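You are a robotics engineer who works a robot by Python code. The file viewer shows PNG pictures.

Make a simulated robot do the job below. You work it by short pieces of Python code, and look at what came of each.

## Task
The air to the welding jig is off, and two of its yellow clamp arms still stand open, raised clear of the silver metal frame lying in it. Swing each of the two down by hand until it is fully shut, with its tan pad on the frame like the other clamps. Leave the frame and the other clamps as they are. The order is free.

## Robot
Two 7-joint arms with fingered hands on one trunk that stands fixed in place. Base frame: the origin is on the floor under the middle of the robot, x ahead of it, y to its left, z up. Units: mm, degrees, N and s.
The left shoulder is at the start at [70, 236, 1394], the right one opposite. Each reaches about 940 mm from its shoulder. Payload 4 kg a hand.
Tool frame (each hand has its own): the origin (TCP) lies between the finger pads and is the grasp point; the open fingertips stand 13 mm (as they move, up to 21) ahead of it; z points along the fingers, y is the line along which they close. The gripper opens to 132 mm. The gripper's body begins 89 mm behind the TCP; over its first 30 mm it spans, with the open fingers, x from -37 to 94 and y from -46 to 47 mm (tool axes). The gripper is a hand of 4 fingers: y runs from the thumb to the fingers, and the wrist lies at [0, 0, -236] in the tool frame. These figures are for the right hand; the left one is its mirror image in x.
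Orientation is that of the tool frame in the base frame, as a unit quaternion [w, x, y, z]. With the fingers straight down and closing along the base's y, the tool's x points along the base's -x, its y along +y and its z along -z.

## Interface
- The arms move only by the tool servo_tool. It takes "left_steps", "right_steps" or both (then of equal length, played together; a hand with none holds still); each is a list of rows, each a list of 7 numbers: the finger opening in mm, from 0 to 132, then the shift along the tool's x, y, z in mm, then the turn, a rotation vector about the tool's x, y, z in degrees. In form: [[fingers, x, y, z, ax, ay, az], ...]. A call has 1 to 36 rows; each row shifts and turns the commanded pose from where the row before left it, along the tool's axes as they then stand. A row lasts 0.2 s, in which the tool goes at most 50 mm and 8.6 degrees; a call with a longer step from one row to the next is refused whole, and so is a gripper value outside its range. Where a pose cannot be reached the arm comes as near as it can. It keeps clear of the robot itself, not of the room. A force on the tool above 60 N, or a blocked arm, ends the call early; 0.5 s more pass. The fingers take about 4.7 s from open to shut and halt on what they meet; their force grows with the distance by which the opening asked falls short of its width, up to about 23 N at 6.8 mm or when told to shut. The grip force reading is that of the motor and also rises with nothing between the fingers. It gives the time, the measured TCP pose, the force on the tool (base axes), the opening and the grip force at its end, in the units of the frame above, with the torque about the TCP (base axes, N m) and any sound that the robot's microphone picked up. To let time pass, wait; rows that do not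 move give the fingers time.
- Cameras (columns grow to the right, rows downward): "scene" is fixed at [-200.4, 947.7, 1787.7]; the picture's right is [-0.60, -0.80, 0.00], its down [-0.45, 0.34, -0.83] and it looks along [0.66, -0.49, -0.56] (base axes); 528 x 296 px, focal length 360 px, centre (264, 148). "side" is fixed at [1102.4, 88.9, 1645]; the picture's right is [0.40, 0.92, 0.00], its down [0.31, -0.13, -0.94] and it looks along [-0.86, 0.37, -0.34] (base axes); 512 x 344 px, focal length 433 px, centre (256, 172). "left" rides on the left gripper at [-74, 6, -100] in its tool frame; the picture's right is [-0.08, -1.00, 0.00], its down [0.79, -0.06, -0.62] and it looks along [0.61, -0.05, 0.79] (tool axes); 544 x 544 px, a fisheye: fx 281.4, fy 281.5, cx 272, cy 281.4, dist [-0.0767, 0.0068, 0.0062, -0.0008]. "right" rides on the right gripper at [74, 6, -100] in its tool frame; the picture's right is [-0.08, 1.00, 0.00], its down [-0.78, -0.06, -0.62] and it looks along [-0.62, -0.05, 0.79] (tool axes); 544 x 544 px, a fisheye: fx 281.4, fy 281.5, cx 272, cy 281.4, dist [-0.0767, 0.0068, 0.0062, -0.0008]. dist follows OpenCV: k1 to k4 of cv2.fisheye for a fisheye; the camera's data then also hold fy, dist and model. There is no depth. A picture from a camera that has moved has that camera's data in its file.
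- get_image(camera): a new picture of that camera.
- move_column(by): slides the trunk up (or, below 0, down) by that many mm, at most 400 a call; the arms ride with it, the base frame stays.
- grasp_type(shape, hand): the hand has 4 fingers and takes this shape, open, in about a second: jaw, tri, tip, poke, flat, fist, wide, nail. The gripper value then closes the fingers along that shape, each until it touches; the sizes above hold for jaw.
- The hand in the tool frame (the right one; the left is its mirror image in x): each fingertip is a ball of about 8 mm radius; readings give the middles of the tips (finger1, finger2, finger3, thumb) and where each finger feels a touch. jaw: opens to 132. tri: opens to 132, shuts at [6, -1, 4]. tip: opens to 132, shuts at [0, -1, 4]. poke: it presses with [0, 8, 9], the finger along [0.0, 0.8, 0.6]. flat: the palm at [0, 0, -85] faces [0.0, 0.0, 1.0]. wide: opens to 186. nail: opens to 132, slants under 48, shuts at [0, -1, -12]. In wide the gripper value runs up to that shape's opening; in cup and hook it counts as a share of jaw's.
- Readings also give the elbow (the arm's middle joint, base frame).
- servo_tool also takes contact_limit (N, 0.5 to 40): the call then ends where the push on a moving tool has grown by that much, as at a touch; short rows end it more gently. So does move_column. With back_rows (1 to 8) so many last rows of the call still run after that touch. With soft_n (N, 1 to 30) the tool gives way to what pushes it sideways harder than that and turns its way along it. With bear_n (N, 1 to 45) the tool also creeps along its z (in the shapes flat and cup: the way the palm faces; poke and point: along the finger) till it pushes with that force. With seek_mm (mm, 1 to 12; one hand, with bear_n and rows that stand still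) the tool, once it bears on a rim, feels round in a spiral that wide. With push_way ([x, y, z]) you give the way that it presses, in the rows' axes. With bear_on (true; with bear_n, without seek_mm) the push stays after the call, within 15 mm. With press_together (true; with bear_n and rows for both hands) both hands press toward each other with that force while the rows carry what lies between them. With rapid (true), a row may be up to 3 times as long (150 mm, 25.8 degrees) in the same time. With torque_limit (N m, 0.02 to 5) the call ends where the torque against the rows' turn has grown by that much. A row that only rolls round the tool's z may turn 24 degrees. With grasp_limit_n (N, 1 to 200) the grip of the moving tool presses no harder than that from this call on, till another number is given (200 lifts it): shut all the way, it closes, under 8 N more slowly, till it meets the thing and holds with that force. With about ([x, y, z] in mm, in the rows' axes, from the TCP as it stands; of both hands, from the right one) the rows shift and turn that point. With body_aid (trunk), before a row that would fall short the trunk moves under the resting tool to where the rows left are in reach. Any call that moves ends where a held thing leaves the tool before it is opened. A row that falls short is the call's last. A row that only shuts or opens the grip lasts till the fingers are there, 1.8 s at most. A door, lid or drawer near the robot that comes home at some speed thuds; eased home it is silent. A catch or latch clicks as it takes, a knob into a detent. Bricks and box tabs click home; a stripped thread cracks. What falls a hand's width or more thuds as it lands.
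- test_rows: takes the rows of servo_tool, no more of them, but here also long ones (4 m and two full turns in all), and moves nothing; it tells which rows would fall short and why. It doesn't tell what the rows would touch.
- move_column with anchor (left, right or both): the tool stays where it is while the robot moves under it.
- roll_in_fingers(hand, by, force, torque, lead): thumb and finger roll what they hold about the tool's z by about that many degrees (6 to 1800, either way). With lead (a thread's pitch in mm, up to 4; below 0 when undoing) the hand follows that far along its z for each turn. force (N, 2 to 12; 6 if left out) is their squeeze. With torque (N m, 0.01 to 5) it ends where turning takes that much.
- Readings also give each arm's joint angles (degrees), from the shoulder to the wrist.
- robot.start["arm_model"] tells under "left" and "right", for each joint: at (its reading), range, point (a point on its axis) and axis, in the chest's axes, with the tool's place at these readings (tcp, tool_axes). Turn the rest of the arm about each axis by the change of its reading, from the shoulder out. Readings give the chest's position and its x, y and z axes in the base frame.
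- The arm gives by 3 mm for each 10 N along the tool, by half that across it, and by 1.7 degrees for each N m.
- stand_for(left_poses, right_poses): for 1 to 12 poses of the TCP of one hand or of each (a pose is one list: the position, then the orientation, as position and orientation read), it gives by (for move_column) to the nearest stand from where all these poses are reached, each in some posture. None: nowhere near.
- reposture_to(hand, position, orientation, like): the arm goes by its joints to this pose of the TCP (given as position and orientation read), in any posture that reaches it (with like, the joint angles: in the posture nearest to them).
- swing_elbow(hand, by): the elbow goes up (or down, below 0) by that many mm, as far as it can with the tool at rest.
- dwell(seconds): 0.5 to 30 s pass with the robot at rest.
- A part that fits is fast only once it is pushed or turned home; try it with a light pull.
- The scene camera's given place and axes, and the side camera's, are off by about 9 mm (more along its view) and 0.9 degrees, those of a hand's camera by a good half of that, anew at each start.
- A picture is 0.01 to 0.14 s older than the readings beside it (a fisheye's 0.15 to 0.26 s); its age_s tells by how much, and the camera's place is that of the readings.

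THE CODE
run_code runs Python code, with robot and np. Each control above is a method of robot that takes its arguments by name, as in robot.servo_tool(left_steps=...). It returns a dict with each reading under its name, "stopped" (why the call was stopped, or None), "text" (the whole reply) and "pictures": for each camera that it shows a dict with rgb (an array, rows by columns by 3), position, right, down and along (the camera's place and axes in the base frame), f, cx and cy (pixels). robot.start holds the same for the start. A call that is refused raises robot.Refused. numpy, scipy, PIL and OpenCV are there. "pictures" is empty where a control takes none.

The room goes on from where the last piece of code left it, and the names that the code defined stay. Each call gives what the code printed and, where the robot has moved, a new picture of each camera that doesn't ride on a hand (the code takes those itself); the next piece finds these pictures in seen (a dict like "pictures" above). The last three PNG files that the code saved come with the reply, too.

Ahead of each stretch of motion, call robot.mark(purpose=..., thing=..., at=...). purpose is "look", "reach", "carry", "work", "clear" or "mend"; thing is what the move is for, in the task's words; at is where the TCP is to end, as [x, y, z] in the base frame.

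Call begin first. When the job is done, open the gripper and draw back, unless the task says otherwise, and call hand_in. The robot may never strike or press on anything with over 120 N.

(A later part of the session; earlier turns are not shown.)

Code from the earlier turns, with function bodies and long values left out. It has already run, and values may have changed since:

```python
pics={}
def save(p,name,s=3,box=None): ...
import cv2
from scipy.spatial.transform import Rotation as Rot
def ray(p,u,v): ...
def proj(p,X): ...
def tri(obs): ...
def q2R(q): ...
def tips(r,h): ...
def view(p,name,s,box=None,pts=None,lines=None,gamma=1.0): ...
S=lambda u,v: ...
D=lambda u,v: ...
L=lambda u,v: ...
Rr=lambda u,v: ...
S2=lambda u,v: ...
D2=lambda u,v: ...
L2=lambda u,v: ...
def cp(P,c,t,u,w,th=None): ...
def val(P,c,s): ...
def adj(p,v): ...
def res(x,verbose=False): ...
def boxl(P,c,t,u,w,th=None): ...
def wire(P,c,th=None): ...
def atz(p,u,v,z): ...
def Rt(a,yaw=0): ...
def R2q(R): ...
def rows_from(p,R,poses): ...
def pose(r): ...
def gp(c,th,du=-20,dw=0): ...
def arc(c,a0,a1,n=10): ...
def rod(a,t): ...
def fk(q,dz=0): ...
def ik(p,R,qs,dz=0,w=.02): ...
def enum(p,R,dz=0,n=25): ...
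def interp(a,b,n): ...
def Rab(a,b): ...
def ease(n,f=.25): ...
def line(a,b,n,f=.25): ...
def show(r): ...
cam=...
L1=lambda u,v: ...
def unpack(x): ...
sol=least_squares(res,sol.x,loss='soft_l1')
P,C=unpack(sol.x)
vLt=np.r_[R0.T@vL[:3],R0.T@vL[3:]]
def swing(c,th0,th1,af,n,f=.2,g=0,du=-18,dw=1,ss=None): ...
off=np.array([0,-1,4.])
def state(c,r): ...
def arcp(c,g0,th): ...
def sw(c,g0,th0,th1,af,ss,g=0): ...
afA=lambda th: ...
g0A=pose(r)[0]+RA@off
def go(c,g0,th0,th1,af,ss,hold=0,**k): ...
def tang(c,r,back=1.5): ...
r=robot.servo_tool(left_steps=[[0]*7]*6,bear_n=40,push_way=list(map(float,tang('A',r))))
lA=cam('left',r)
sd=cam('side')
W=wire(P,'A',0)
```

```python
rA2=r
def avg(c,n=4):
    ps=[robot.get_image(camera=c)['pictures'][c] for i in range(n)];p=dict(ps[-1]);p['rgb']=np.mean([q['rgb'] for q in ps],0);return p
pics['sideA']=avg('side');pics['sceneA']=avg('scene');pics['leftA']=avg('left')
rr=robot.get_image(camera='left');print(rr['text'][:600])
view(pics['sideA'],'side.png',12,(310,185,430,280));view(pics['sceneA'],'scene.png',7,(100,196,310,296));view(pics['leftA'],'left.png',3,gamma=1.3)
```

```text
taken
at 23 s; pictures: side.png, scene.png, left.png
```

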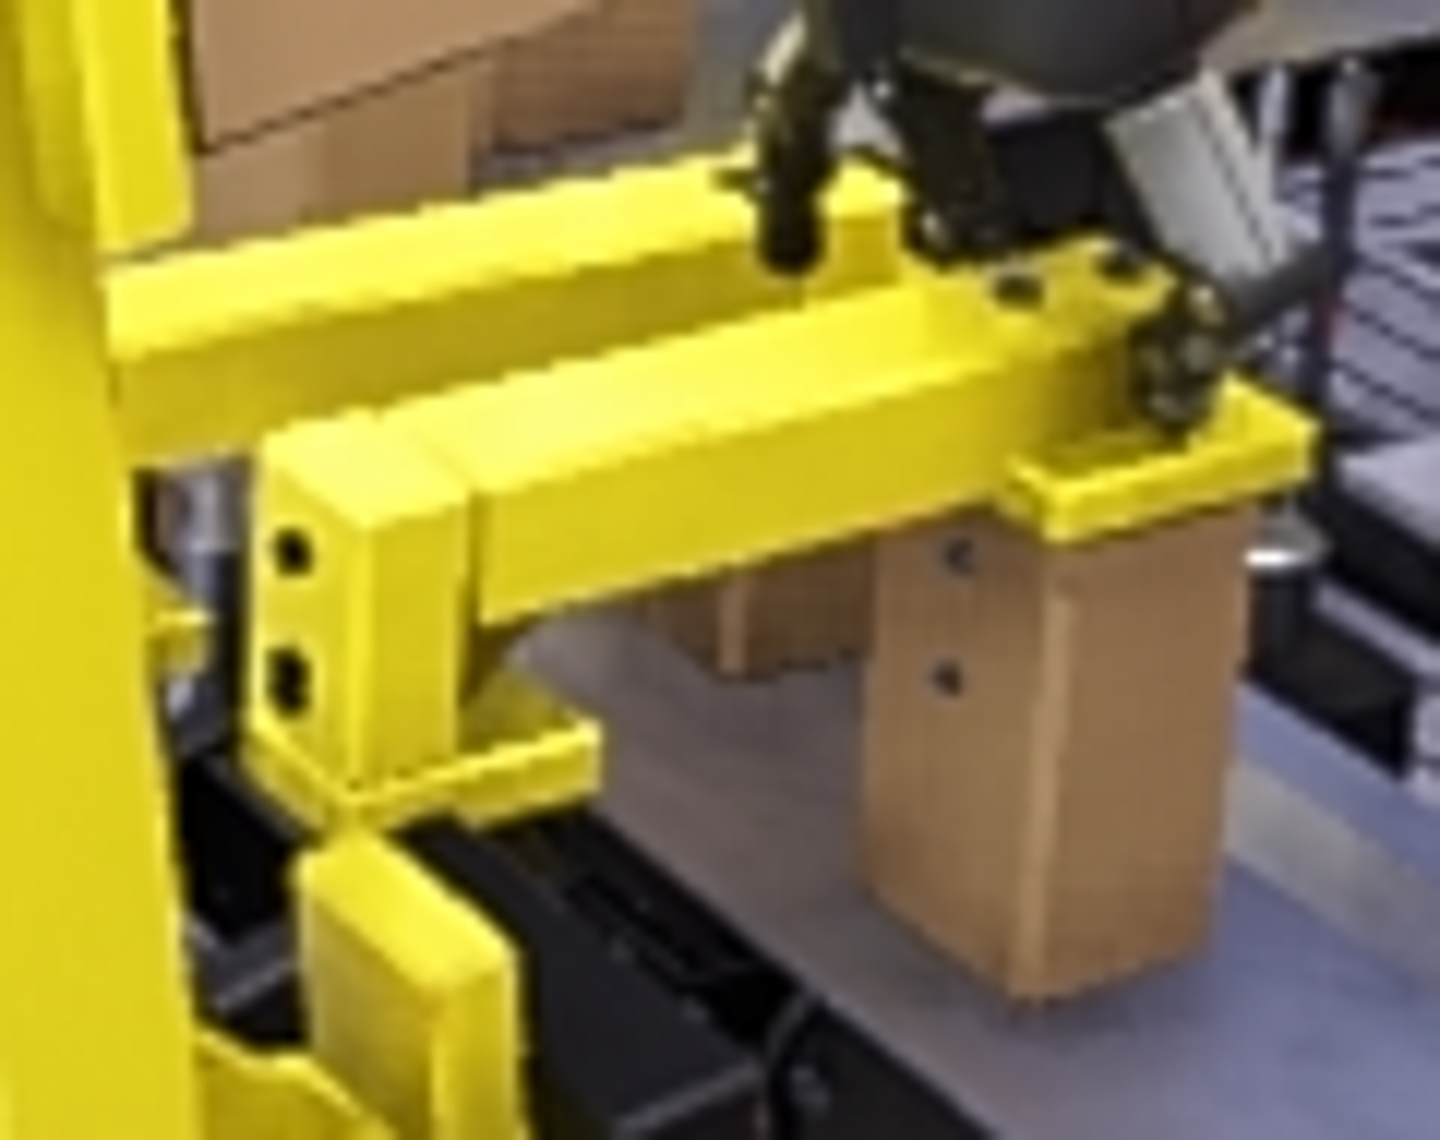

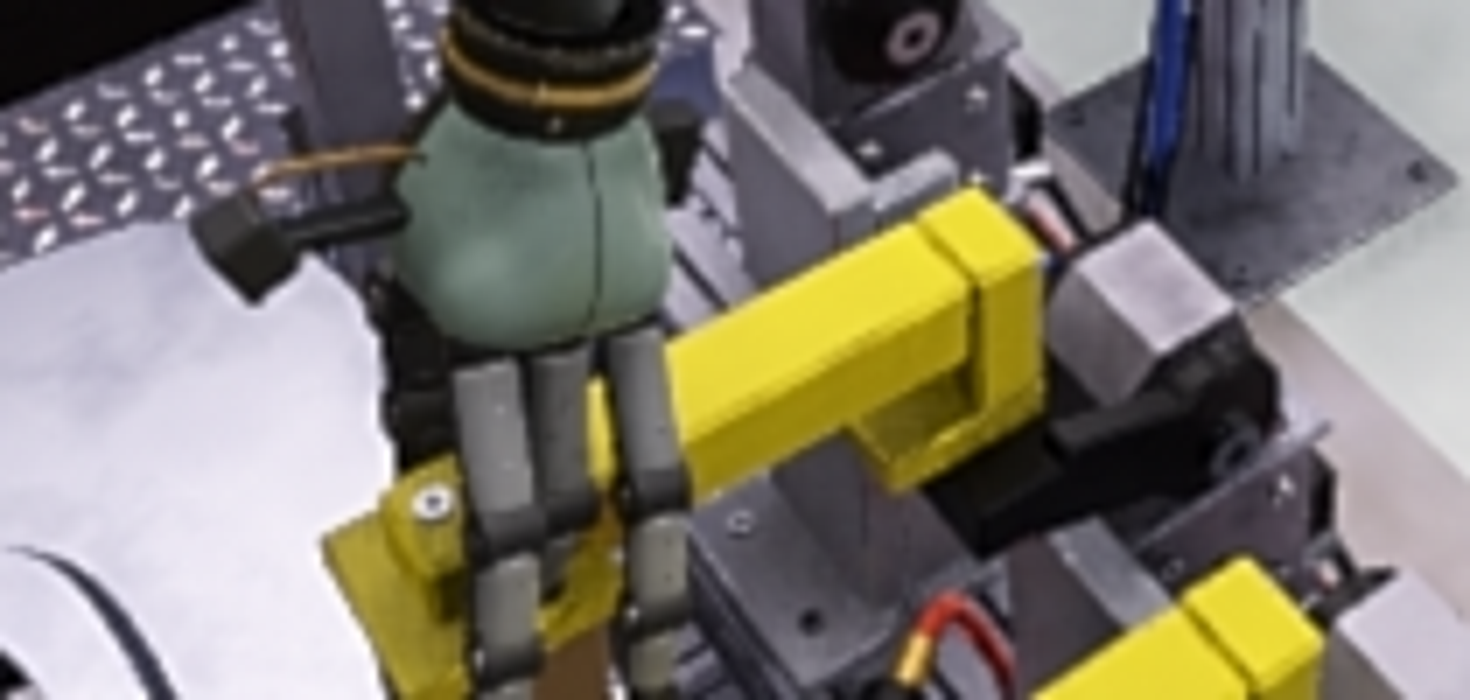

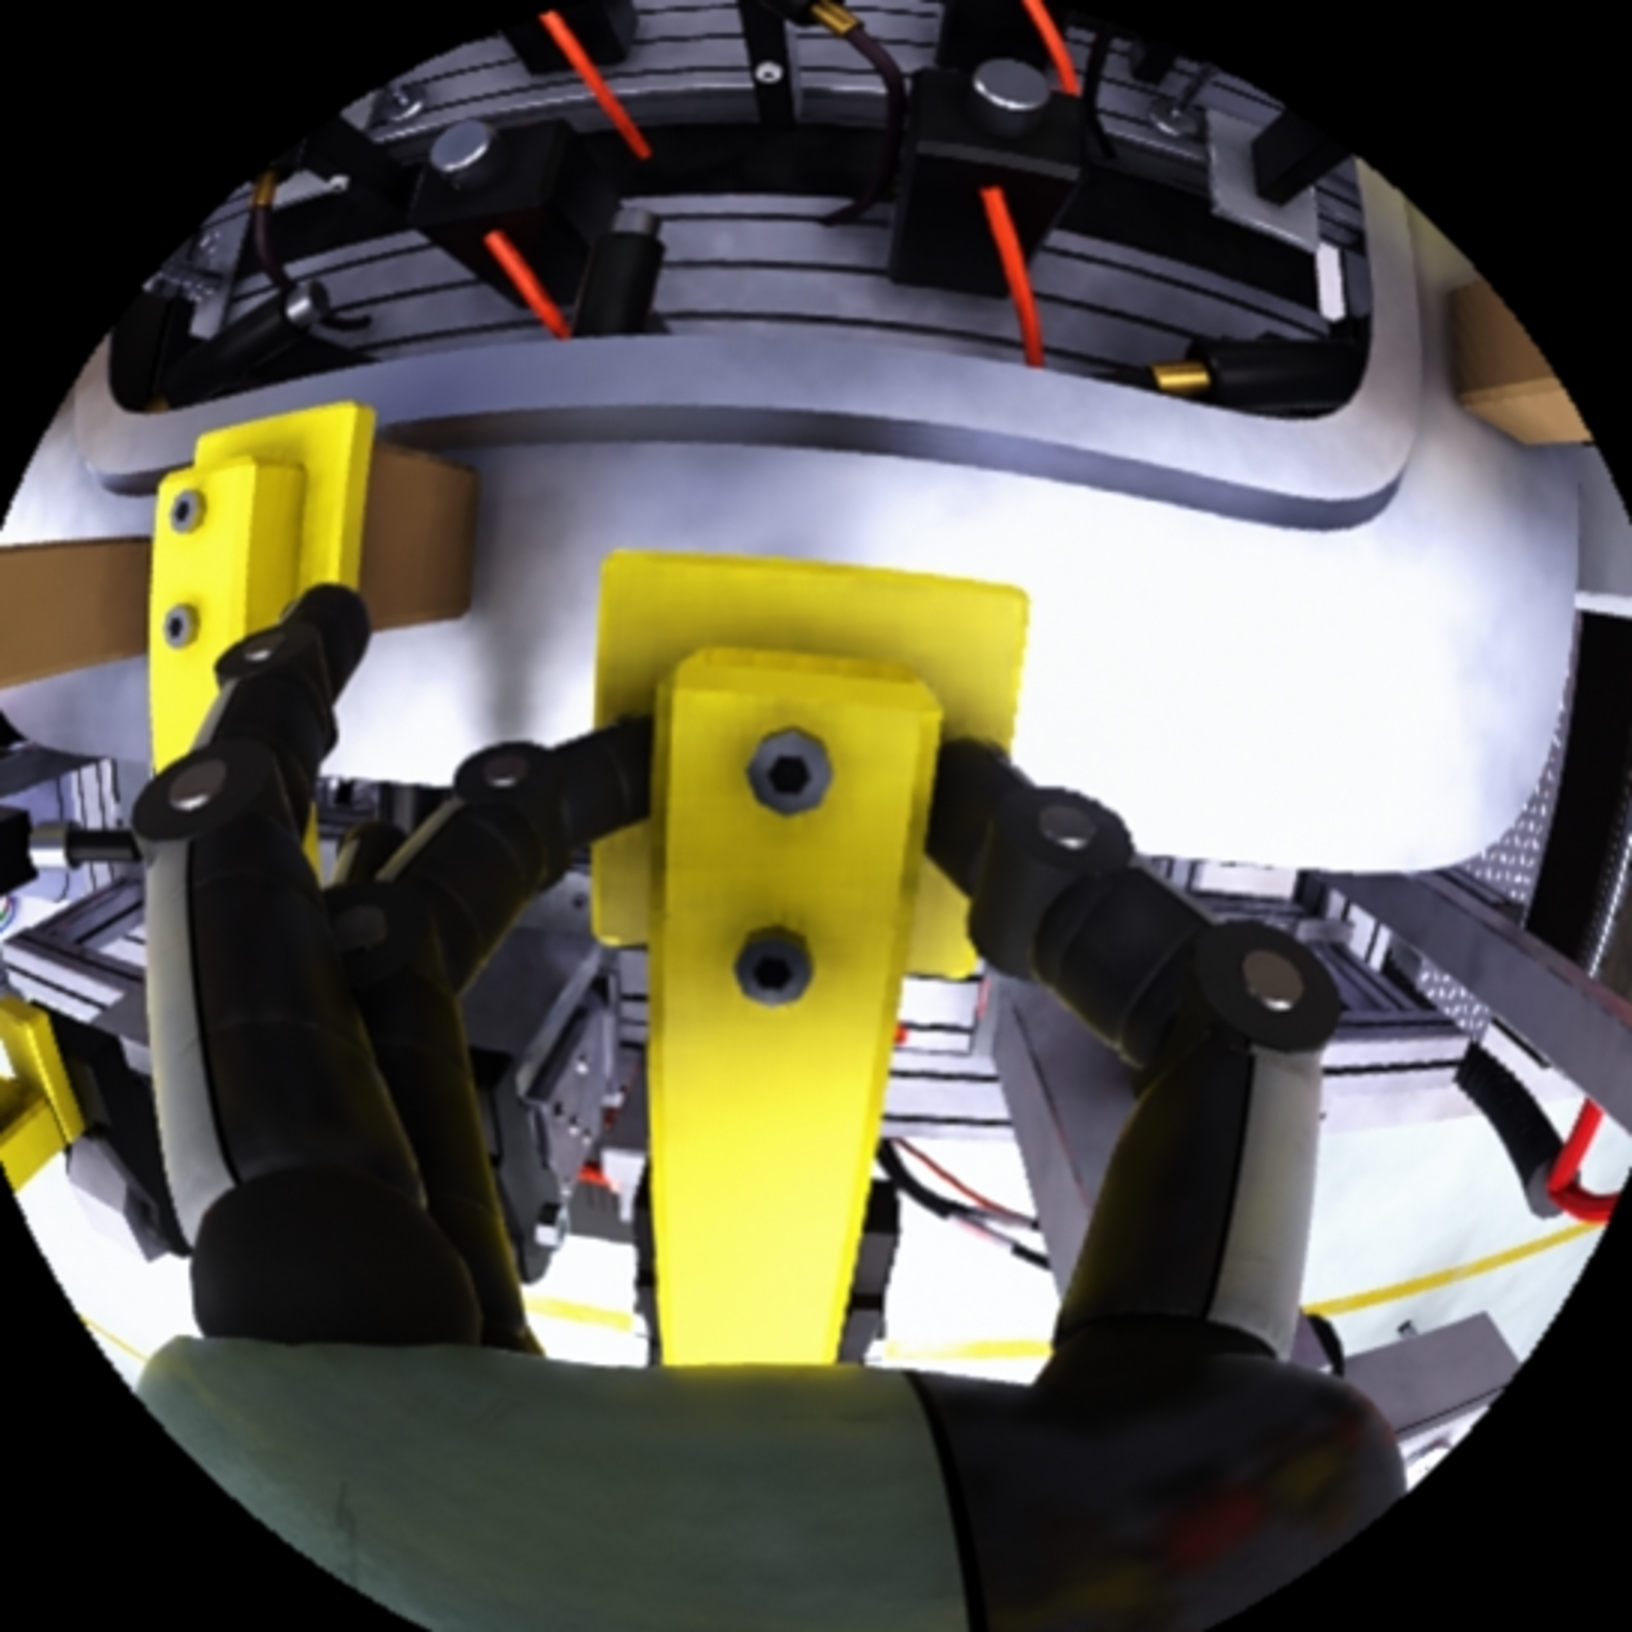

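```python
from scipy.ndimage import map_coordinates
def edge(p,a,b,hw=2.0,n=40):
    a=np.array(a,float);b=np.array(b,float);d=(b-a)/np.linalg.norm(b-a);nn=np.array([-d[1],d[0]]);im=np.asarray(p['rgb'],float);out=[]
    ts=np.linspace(-hw,hw,41)
    for s in np.linspace(0,1,n):
        c=a+(b-a)*s;xy=c+ts[:,None]*nn-.5
        v=np.array([map_coordinates(im[...,k],[xy[:,1],xy[:,0]],order=1,mode='nearest') for k in range(3)]).T
        g=np.abs(np.gradient(v@[.3,.59,.11]))**2;out.append(c+nn*(g@ts/g.sum()))
    return np.array(out)
def plane(p,E):
    Dd=np.array([ray(p,*e)[1] for e in E]);u,s,vt=np.linalg.svd(Dd);return vt[2],s[2]/np.sqrt(len(E))*p['f']
def tilt(p,a,b,vert=False):
    n,e=plane(p,edge(p,a,b));th=np.degrees(np.arctan(-n[1]/n[2])) if not vert else np.degrees(np.arctan(n[2]/n[1]));return round(th,2),round(e,2)
sA=adj(pics['sideA'],sol.x[6:12]);cA=adj(pics['sceneA'],sol.x[:6])
Z=lambda u,v:(310+u/12,185+v/12);Y=lambda u,v:(100+u/7,196+v/7)
print('A lower',tilt(sA,Z(500,621),Z(980,502)))
print('A mid',tilt(sA,Z(500,487),Z(960,372)))
print('A upper',tilt(sA,Z(400,405),Z(780,310)))
print('N upper',tilt(sA,Z(210,250),Z(720,152)))
print('N mid',tilt(sA,Z(130,354),Z(730,236)))
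print('A pad left',tilt(sA,Z(870,690),Z(862,870),True),'right',tilt(sA,Z(1245,590),Z(1212,930),True))
print('scene A upper',tilt(cA,Y(680,340),Y(900,225)),'mid',tilt(cA,Y(700,435),Y(950,292)),'lower',tilt(cA,Y(700,500),Y(830,432)))
print('scene N upper',tilt(cA,Y(1050,685),Y(1170,612)))
print('start N upper',tilt(C['side'],D(560,580)[1:],D(850,525)[1:]),'lower',tilt(C['side'],D(560,682)[1:],D(820,632)[1:]))
print('A heel now',tri([(sA,*Z(362,528)),(cA,*Y(978,183))]),tri([(sA,*Z(262,440)),(cA,*Y(1045,252))]))
RA2=pose(rA2)[1];lA=adj(pics['leftA'],np.r_[RA2@vLt[:3],RA2@vLt[3:]])
print('A bolts now',tri([(sA,*Z(1122,265)),(cA,*Y(433,502)),(lA,789/3,773/3)]),tri([(sA,*Z(1018,289)),(lA,772/3,970/3)]))
print('N bolts',tri([(lA,182/3,510/3),(C['side'],230+897/6,110+530/6)]),tri([(lA,175/3,626/3),(C['side'],230+847/6,110+540/6)]))
print('N pad',tri([(lA,468/3,616/3),(sA,*Z(745,678))]))
print('N heel',atz(cA,*Y(1250,557),1125),atz(cA,*Y(1322,637),1125))
```

```text
A lower (np.float64(0.95), np.float64(0.13))
A mid (np.float64(1.22), np.float64(0.16))
A upper (np.float64(1.47), np.float64(0.14))
N upper (np.float64(-0.47), np.float64(0.2))
N mid (np.float64(-1.02), np.float64(0.24))
A pad left (np.float64(9.61), np.float64(0.24)) right (np.float64(1.07), np.float64(0.24))
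scene A upper (np.float64(1.65), np.float64(0.09)) mid (np.float64(1.48), np.float64(0.32)) lower (np.float64(1.3), np.float64(0.31))
scene N upper (np.float64(1.82), np.float64(0.09))
start N upper (np.float64(-0.92), np.float64(0.27)) lower (np.float64(0.19), np.float64(0.28))
A heel now (array([ 328.2,  631.7, 1159.1]), [0.1, 0.1]) (array([ 288.4,  632.8, 1160.2]), [1.0, 1.0])
A bolts now (array([ 308.4,  837.5, 1170.4]), [0.8, 0.9, 1.2]) (array([ 307.8,  809.2, 1169.6]), [1.1, 1.1])
N bolts (array([ 155.8,  884.4, 1128. ]), [2.8, 2.8]) (array([ 154.6,  855.5, 1127.2]), [2.7, 2.7])
N pad (array([ 184. ,  848.7, 1004.4]), [2.3, 2.3])
N heel [ 174.  636. 1125.] [ 139.  636. 1125.]
at 23 s; pictures: none, as the robot has not moved
```

```python
def hit(p,uv,o,n):
    a,d=ray(p,*uv);return (a+d*((o-a)@n)/(d@n)).round(1)
# frame's outer edge in the side picture
E=edge(sA,Z(620,835),Z(990,1125));nE,e=plane(sA,E);print(e,'n.x',nE[0])
for a,b in [((335,778),(440,786)),((1150,857),(1330,870))]:
    El=edge(lA,np.array(a)/3,np.array(b)/3,n=5)
    print([hit(lA,uv,sA['position'],nE).tolist() for uv in El])
# the same edge in the start pictures
El=edge(C['left'],L(108,200)[1:],L(112,950)[1:],hw=3,n=6);print('start left',[hit(C['left'],uv,sA['position'],nE).tolist() for uv in El])
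E2=edge(C['scene'],(470/3,732/3),(565/3,882/3));n2,e=plane(C['scene'],E2);print(e,n2[0])
print('scene',[hit(lA,uv,C['scene']['position'],n2).tolist() for uv in edge(lA,np.array((1150,857))/3,np.array((1330,870))/3,n=5)])
# pad bottom edges on their +x faces
print('A pad bottom',[hit(sA,uv,np.array([308+31.5,0,0]),np.array([1.,0,0])).tolist() for uv in edge(sA,Z(1050,997),Z(1195,957),n=4,hw=1)])
print('A pad corners',[hit(sA,uv,np.array([308+31.5,0,0]),np.array([1.,0,0])).tolist() for uv in [Z(1040,1000),Z(1210,952)]])
print('N pad corners',tri([(lA,468/3,616/3),(C['side'],*D(855,788)[1:])]),tri([(lA,478/3,473/3),(C['side'],*D(930,768)[1:])]))
view(C['side'],'side.png',12,(340,200,460,300))
view(sA,'side2.png',12,(340,200,460,300))
```

```text
0.10458463880684829 n.x 0.010566125231704719
[[116.6, 783.3, 999.2], [130.3, 783.4, 998.9], [143.5, 783.0, 999.0], [156.0, 782.9, 999.0], [168.1, 782.5, 999.2]]
[[435.0, 781.0, 996.7], [455.0, 781.2, 996.2], [476.2, 781.2, 995.9], [499.3, 781.4, 995.4], [524.5, 781.7, 994.8]]
start left [[580.7, 804.9, 972.1], [498.2, 791.5, 985.9], [424.6, 785.7, 992.4], [354.6, 785.6, 993.6], [283.9, 791.7, 988.9], [211.6, 790.9, 990.7]]
0.13873885903782882 0.005821504352064271
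scene [[429.5, 784.7, 1009.4], [450.1, 784.0, 1005.7], [470.1, 784.2, 1006.4], [494.0, 783.7, 1003.3], [521.4, 782.9, 998.9]]
A pad bottom [[339.5, 813.0, 1011.4], [339.5, 826.5, 1010.9], [339.5, 839.2, 1012.8], [339.5, 853.6, 1010.8]]
A pad corners [[339.5, 810.4, 1011.0], [339.5, 857.8, 1011.2]]
N pad corners (array([ 184.9,  849. , 1005.6]), [2.6, 2.6]) (array([ 181. ,  900.3, 1002.3]), [0.8, 0.8])
at 23 s; pictures: side.png, side2.png
```

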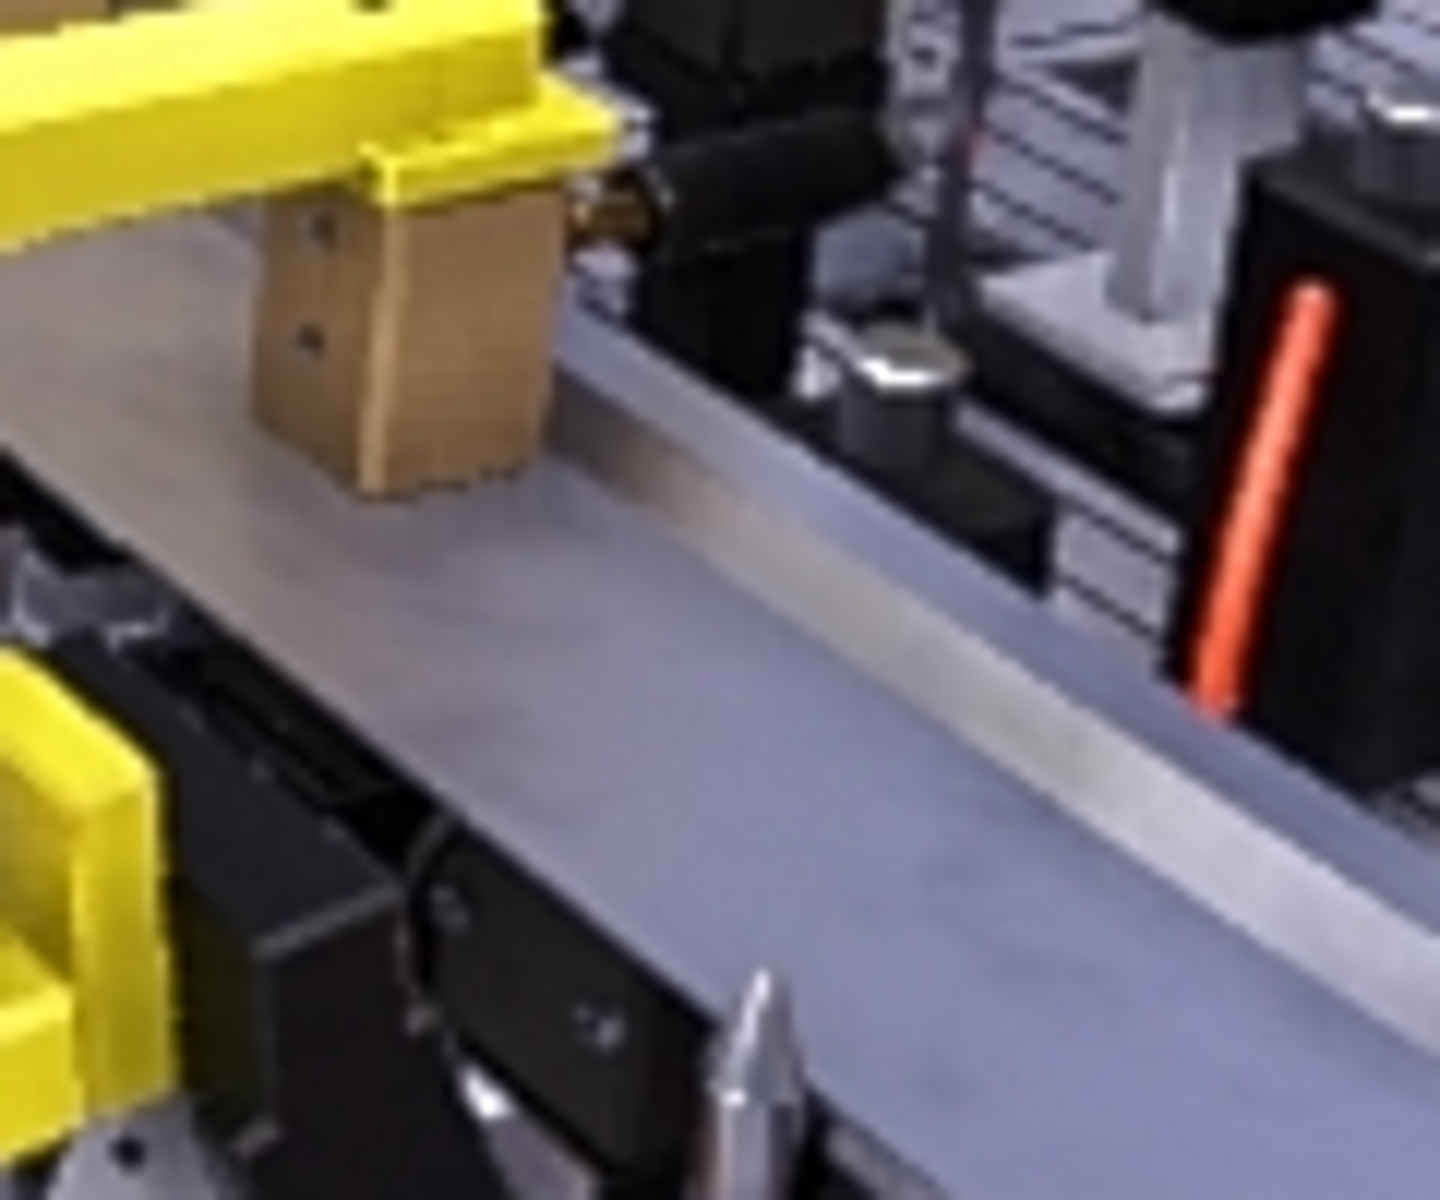

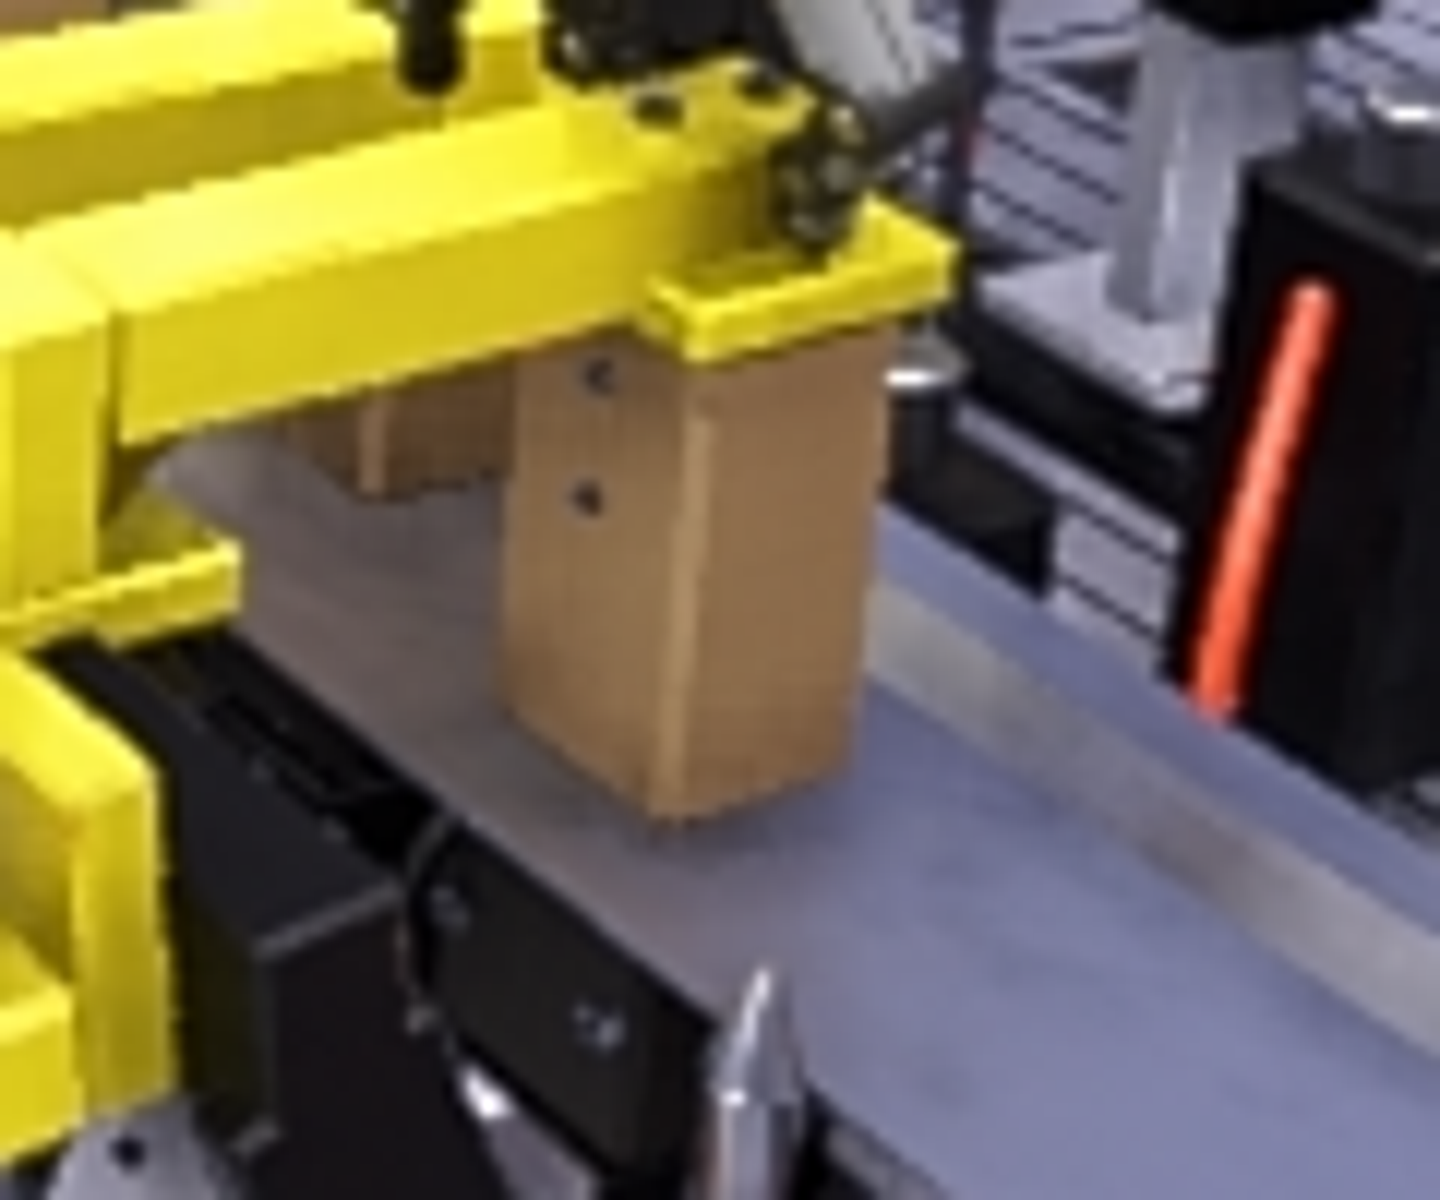

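```python
d=tang('A',r,1)
r=robot.servo_tool(left_steps=[[0]+list(map(float,d*1.2))+[0,0,0]]*8+[[0]*7]*3,contact_limit=16);show(r);print(state('A',r))
pics['sideA2']=avg('side');pics['sceneA2']=avg('scene')
def shift(a,b,box):
    f=lambda p:(np.asarray(p['rgb'],np.float32)@np.array([.3,.59,.11],np.float32))[box[1]:box[3],box[0]:box[2]].astype(np.float32)
    w=np.eye(2,3,dtype=np.float32);cc,w=cv2.findTransformECC(f(a),f(b),w,cv2.MOTION_TRANSLATION,(3,100,1e-6),None,1);return w[:,2].round(2)
print('pad shift px',shift(pics['sideA'],pics['sideA2'],(384,226,412,272)),'heel',shift(pics['sceneA'],pics['sceneA2'],(205,225,250,262)))
view(pics['sideA2'],'side2.png',12,(340,200,460,300));view(cam('left',r),'left.png',2)
```

```text
clock: 25.5
left_position: [312.0, 834.4, 1158.7]
left_orientation: [-0.107, 0.698, -0.693, -0.142]
left_ft_force: [-4.4, -14.9, 11.5]
left_mean force: [-1.12, -26.26, 47.63]
left_moment: [-0.08, -0.06, 0.09]
left_gripper_width: 36.1
left_gripper_force: 22.5
left_shape: tip
left_fingertips: [[-23.4, 77.0, 2.8], [-0.6, 28.1, 5.1], [23.1, 77.4, 3.5], [0.9, -20.6, 0.6]]
left_touch: [-, [0.9, 24.4, 5.6], -, [2.3, -16.3, 4.5]]
left_joint angles: [132.4, 34.6, 114.3, 79.9, 22.4, 30.2, -46.7]
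left_elbow: [276.6, 456.6, 1562.4]
left joints allow a turn about the tool's z of: [160.0, -260.0]
trunk travel left (down, up): [-873.0, 67.0]
chest position: [1.7, -3.2, 1392.3]
stopped in row 10 (left hand): the force on the tool changed by as much as was asked; the commanded pose now lies on the row's line, as far along as the tool got 
stopped: stopped in row 10 (left hand): the force on the tool changed by as much as was asked; the commanded pose now lies on the row's line, as far along as the tool got
{'g': array([ 312.8,  835.8, 1154.9]), 'rad': np.float64(288.0), 'ang': np.float64(23.18), 'Fr': np.float64(-5.4), 'Ft': np.float64(-54.1), 'Fx': np.float64(-1.12)}
pad shift px [-0.05 -0.01] heel [ 0.02 -0.03]
at 25 s; pictures: scene, side, side2.png, left.png
```

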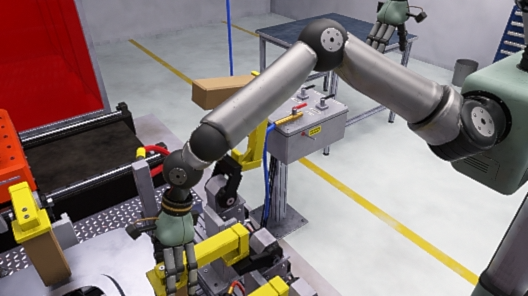

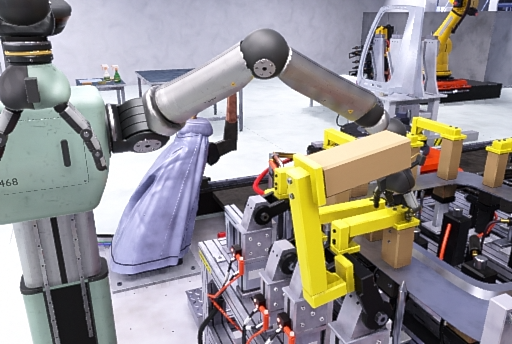

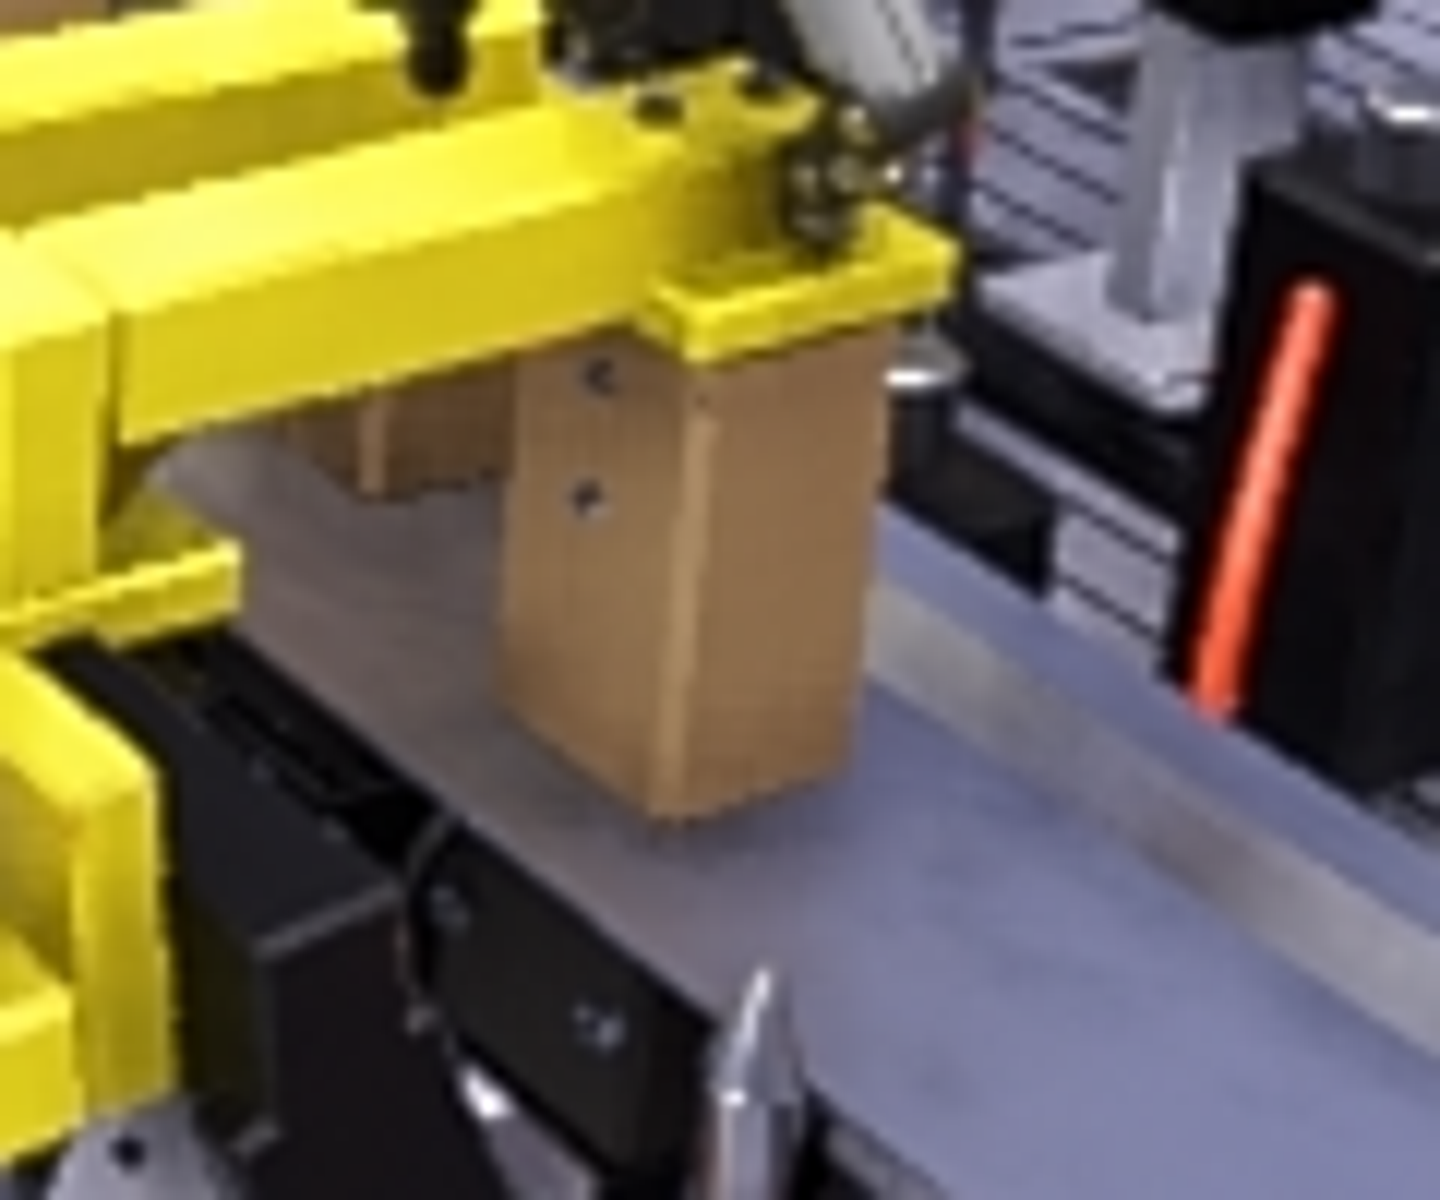

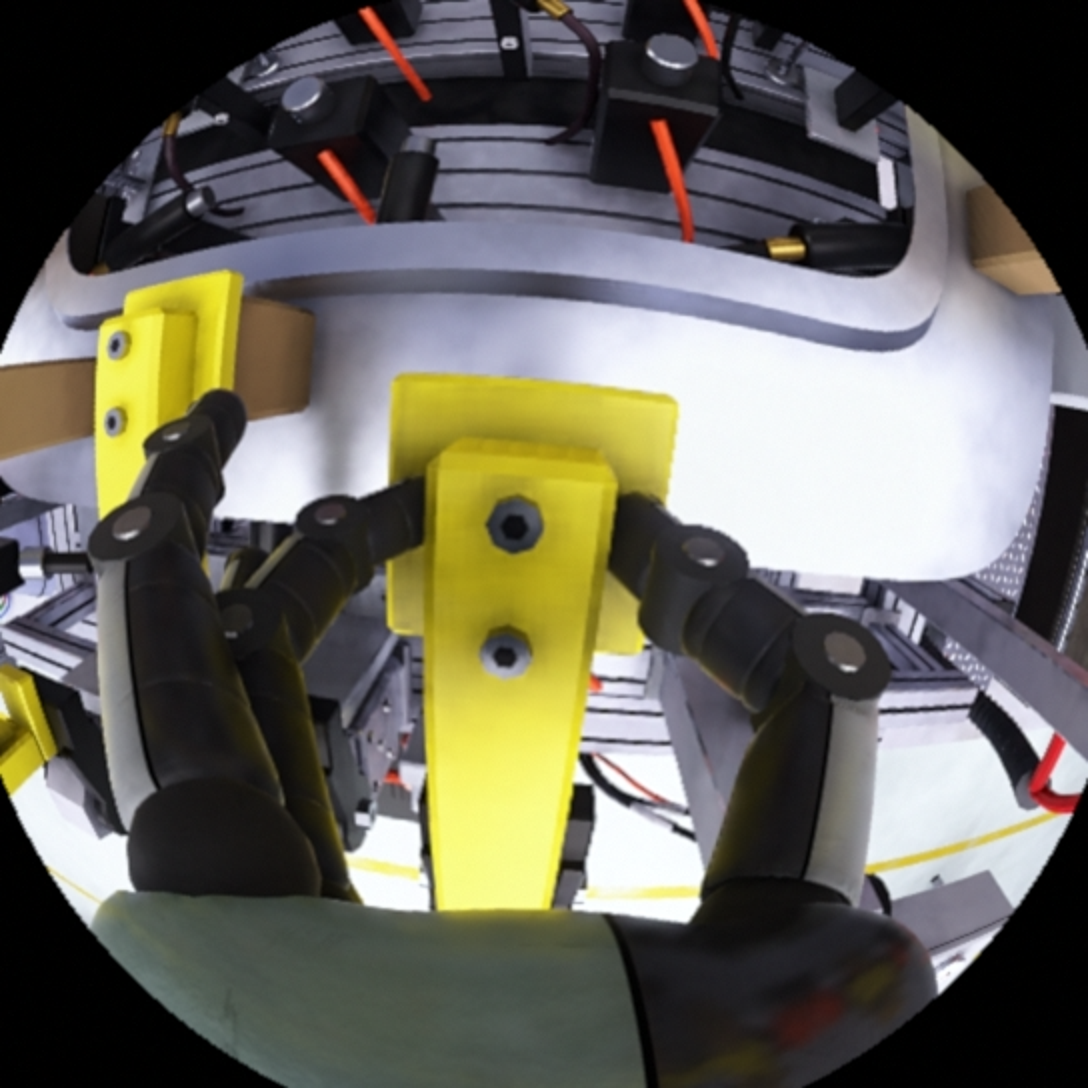

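```python
from scipy.special import comb
def bez(ctrl,n,f=.2):
    ctrl=np.array(ctrl,float);m=len(ctrl)-1;t=np.linspace(0,1,500)
    B=np.array([comb(m,k)*t**k*(1-t)**(m-k) for k in range(m+1)]).T@ctrl
    s=np.r_[0,np.cumsum(np.linalg.norm(np.diff(B,axis=0),axis=1))];ss=ease(n,f)
    return np.array([np.interp(ss*s[-1],s,B[:,k]) for k in range(3)]).T,ss
def slerp(Ra,Rb,s): return Ra@Rot.from_rotvec(Rot.from_matrix(Ra.T@Rb).as_rotvec()*s).as_matrix()
HP=np.array([[0,37,5,10],[0,-39,4,10],[-23,103,-11,10],[23,103,-11,10],[-23,77,3,10],[23,77,3,10],[0,-60,-40,14],[0,-52,-15,13],[0,60,-40,14],[0,0,-120,52],[-85,6,-108,22],[0,0,-180,40],[0,0,-236,50]],float)
def clear(c,th,p,R):
    X=p+HP[:,:3]@R.T;Xl=Rot.from_euler('x',-th,degrees=True).apply(X-[P[c+'x'],P[c+'y'],P[c+'z']]);best=1e9
    for t,u,w in [('bw',('uh','ue'),('wb','wt')),('pw',('pu0','pu1'),('wq','wb')),('dw',('du0','du1'),('wp','wq'))]:
        lo=np.array([-val(P,c,t),val(P,c,u[0]),val(P,c,w[0])]);hi=np.array([val(P,c,t),val(P,c,u[1]),val(P,c,w[1])])
        best=min(best,(np.linalg.norm(Xl-np.clip(Xl,lo,hi),axis=1)-HP[:,3]).min())
    return round(best)
pc,Rc=pose(r)
RB=Rab(10,0);gB=gp('B',P['Bth'],-19,0);tB=gB-RB@off;preB=tB-60*RB[:,2]
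rel=(58,pc-Rc[:,2]*3+np.array([-3,-2,0]),Rc)
pts,ss=bez([rel[1],rel[1]+[0,-60,220],[330,580,1480],[490,395,1560],preB],26)
path=[(58,p,slerp(Rc,RB,s)) for p,s in zip(pts,ss)]
for g,p,R in path: print(p.round(0),clear('A',3.8,p,R),clear('B',P['Bth'],p,R))
afB=lambda th:Rab(10+32*(1-th/100),0)
t=robot.test_rows(left_steps=rows_from(pc,Rc,[rel]+path+[(52,tB,RB)]+sw('B',gB,100,-4,afB,np.linspace(0,1,9)[1:])));print(t['text'])
print(max(np.linalg.norm(x[1:4]) for x in rows_from(pc,Rc,[rel]+path)))
```

```text
[ 309.  831. 1164.] 5 162
[ 309.  828. 1173.] 5 161
[ 309.  823. 1188.] 13 159
[ 310.  816. 1208.] 31 158
[ 310.  804. 1234.] 56 154
[ 312.  789. 1262.] 84 151
[ 314.  772. 1289.] 112 150
[ 318.  753. 1315.] 139 143
[ 322.  732. 1340.] 164 131
[ 328.  710. 1362.] 188 114
[ 335.  687. 1384.] 211 97
[ 343.  663. 1403.] 231 79
[ 352.  638. 1421.] 250 63
[ 363.  613. 1438.] 269 57
[ 375.  587. 1453.] 287 52
[ 388.  560. 1466.] 306 53
[ 403.  534. 1477.] 325 53
[ 418.  508. 1487.] 340 55
[ 436.  481. 1493.] 356 61
[ 455.  456. 1496.] 370 67
[ 476.  431. 1493.] 381 62
[ 494.  413. 1483.] 384 54
[ 506.  404. 1468.] 380 41
[ 513.  401. 1454.] 372 29
[ 515.  400. 1446.] 366 21
[ 516.  400. 1443.] 364 19
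every row is in reach
left fingertips at the last pose, as now bent (base frame): [[441.0, 913.0, 1189.0], [490.0, 897.0, 1172.0], [441.0, 880.0, 1157.0], [539.0, 895.0, 1175.0]]
32.200664878506494
at 25 s; pictures: scene, side
```

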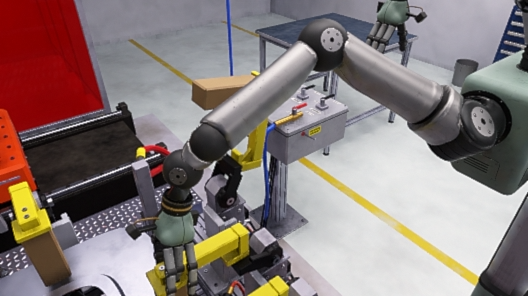

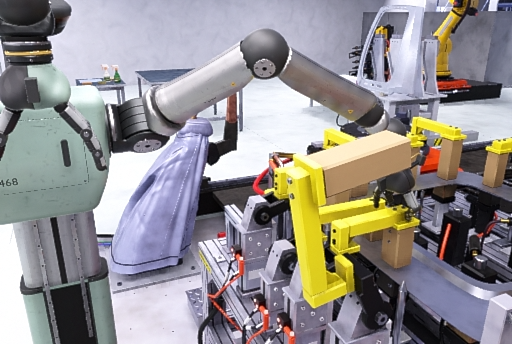

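```python
robot.mark(purpose='clear',thing='near yellow clamp arm, now shut',at=list(map(float,path[3][1])))
un=Rc.T@np.array([-2,-6.5,5.])
r=robot.servo_tool(left_steps=[[58]+list(map(float,un))+[0,0,0],[58,0,0,0,0,0,0],[58,0,0,0,0,0,0]]);show(r)
if r['left_gripper_width']>48:
    robot.mark(purpose='reach',thing='far open yellow clamp arm',at=list(map(float,tB)))
    r=robot.servo_tool(left_steps=rows_from(*pose(r),path));show(r);print(preB)
rB0=r;pics['leftB0']=robot.get_image(camera='left')['pictures']['left']
pics['sideA3']=avg('side');pics['sceneA3']=avg('scene')
print('pad shift px',shift(pics['sideA'],pics['sideA3'],(384,232,412,272)))
W=wire(P,'B')
view(cam('left',r),'left.png',2.5,pts=np.r_[tips(r,'left'),[gB]],lines=W)
view(cam('side'),'side.png',6,(240,60,440,280),pts=tips(r,'left'),lines=W,gamma=.8)
view(pics['sceneA3'],'scene.png',7,(100,196,310,296))
```

```text
clock: 26.6
left_position: [308.8, 836.4, 1159.0]
left_orientation: [-0.11, 0.697, -0.694, -0.144]
left_ft_force: [-1.3, -0.2, 5.1]
left_mean force: [-0.7, -2.94, 5.76]
left_moment: [-0.07, -0.19, -0.04]
left_gripper_width: 52.3
left_gripper_force: 0.0
left_shape: tip
left_fingertips: [[-22.7, 89.0, -2.7], [0.3, 36.5, 5.0], [23.2, 88.5, -1.7], [-0.5, -32.1, 1.0]]
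left_joint angles: [132.8, 33.6, 113.5, 81.5, 22.5, 29.1, -47.1]
left_elbow: [279.0, 450.6, 1571.0]
left joints allow a turn about the tool's z of: [160.0, -260.0]
trunk travel left (down, up): [-873.0, 67.0]
chest position: [2.9, 2.2, 1392.7] 
stopped: None
clock: 32.2
left_position: [518.4, 400.4, 1438.2]
left_orientation: [-0.059, 0.706, -0.704, -0.061]
left_ft_force: [0.0, 0.7, 0.1]
left_moment: [-0.02, 0.0, -0.01]
left_gripper_width: 58.6
left_gripper_force: 0.0
left_shape: tip
left_fingertips: [[-22.6, 102.0, -11.5], [-0.5, 37.4, 5.6], [23.3, 102.2, -12.4], [0.5, -39.6, 3.6]]
left_joint angles: [153.6, -12.0, 130.3, 83.5, 64.2, 67.5, 20.8]
left_elbow: [242.0, 188.0, 1694.0]
left joints allow a turn about the tool's z of: [200.0, -170.0]
trunk travel left (down, up): [-873.0, 67.0]
chest position: [3.6, 1.2, 1391.9] 
stopped: None
[ 516.12624633  400.33985575 1442.60911308]
pad shift px [ 0.   -0.08]
at 32 s; pictures: scene, side, left.png, side.png, scene.png
```

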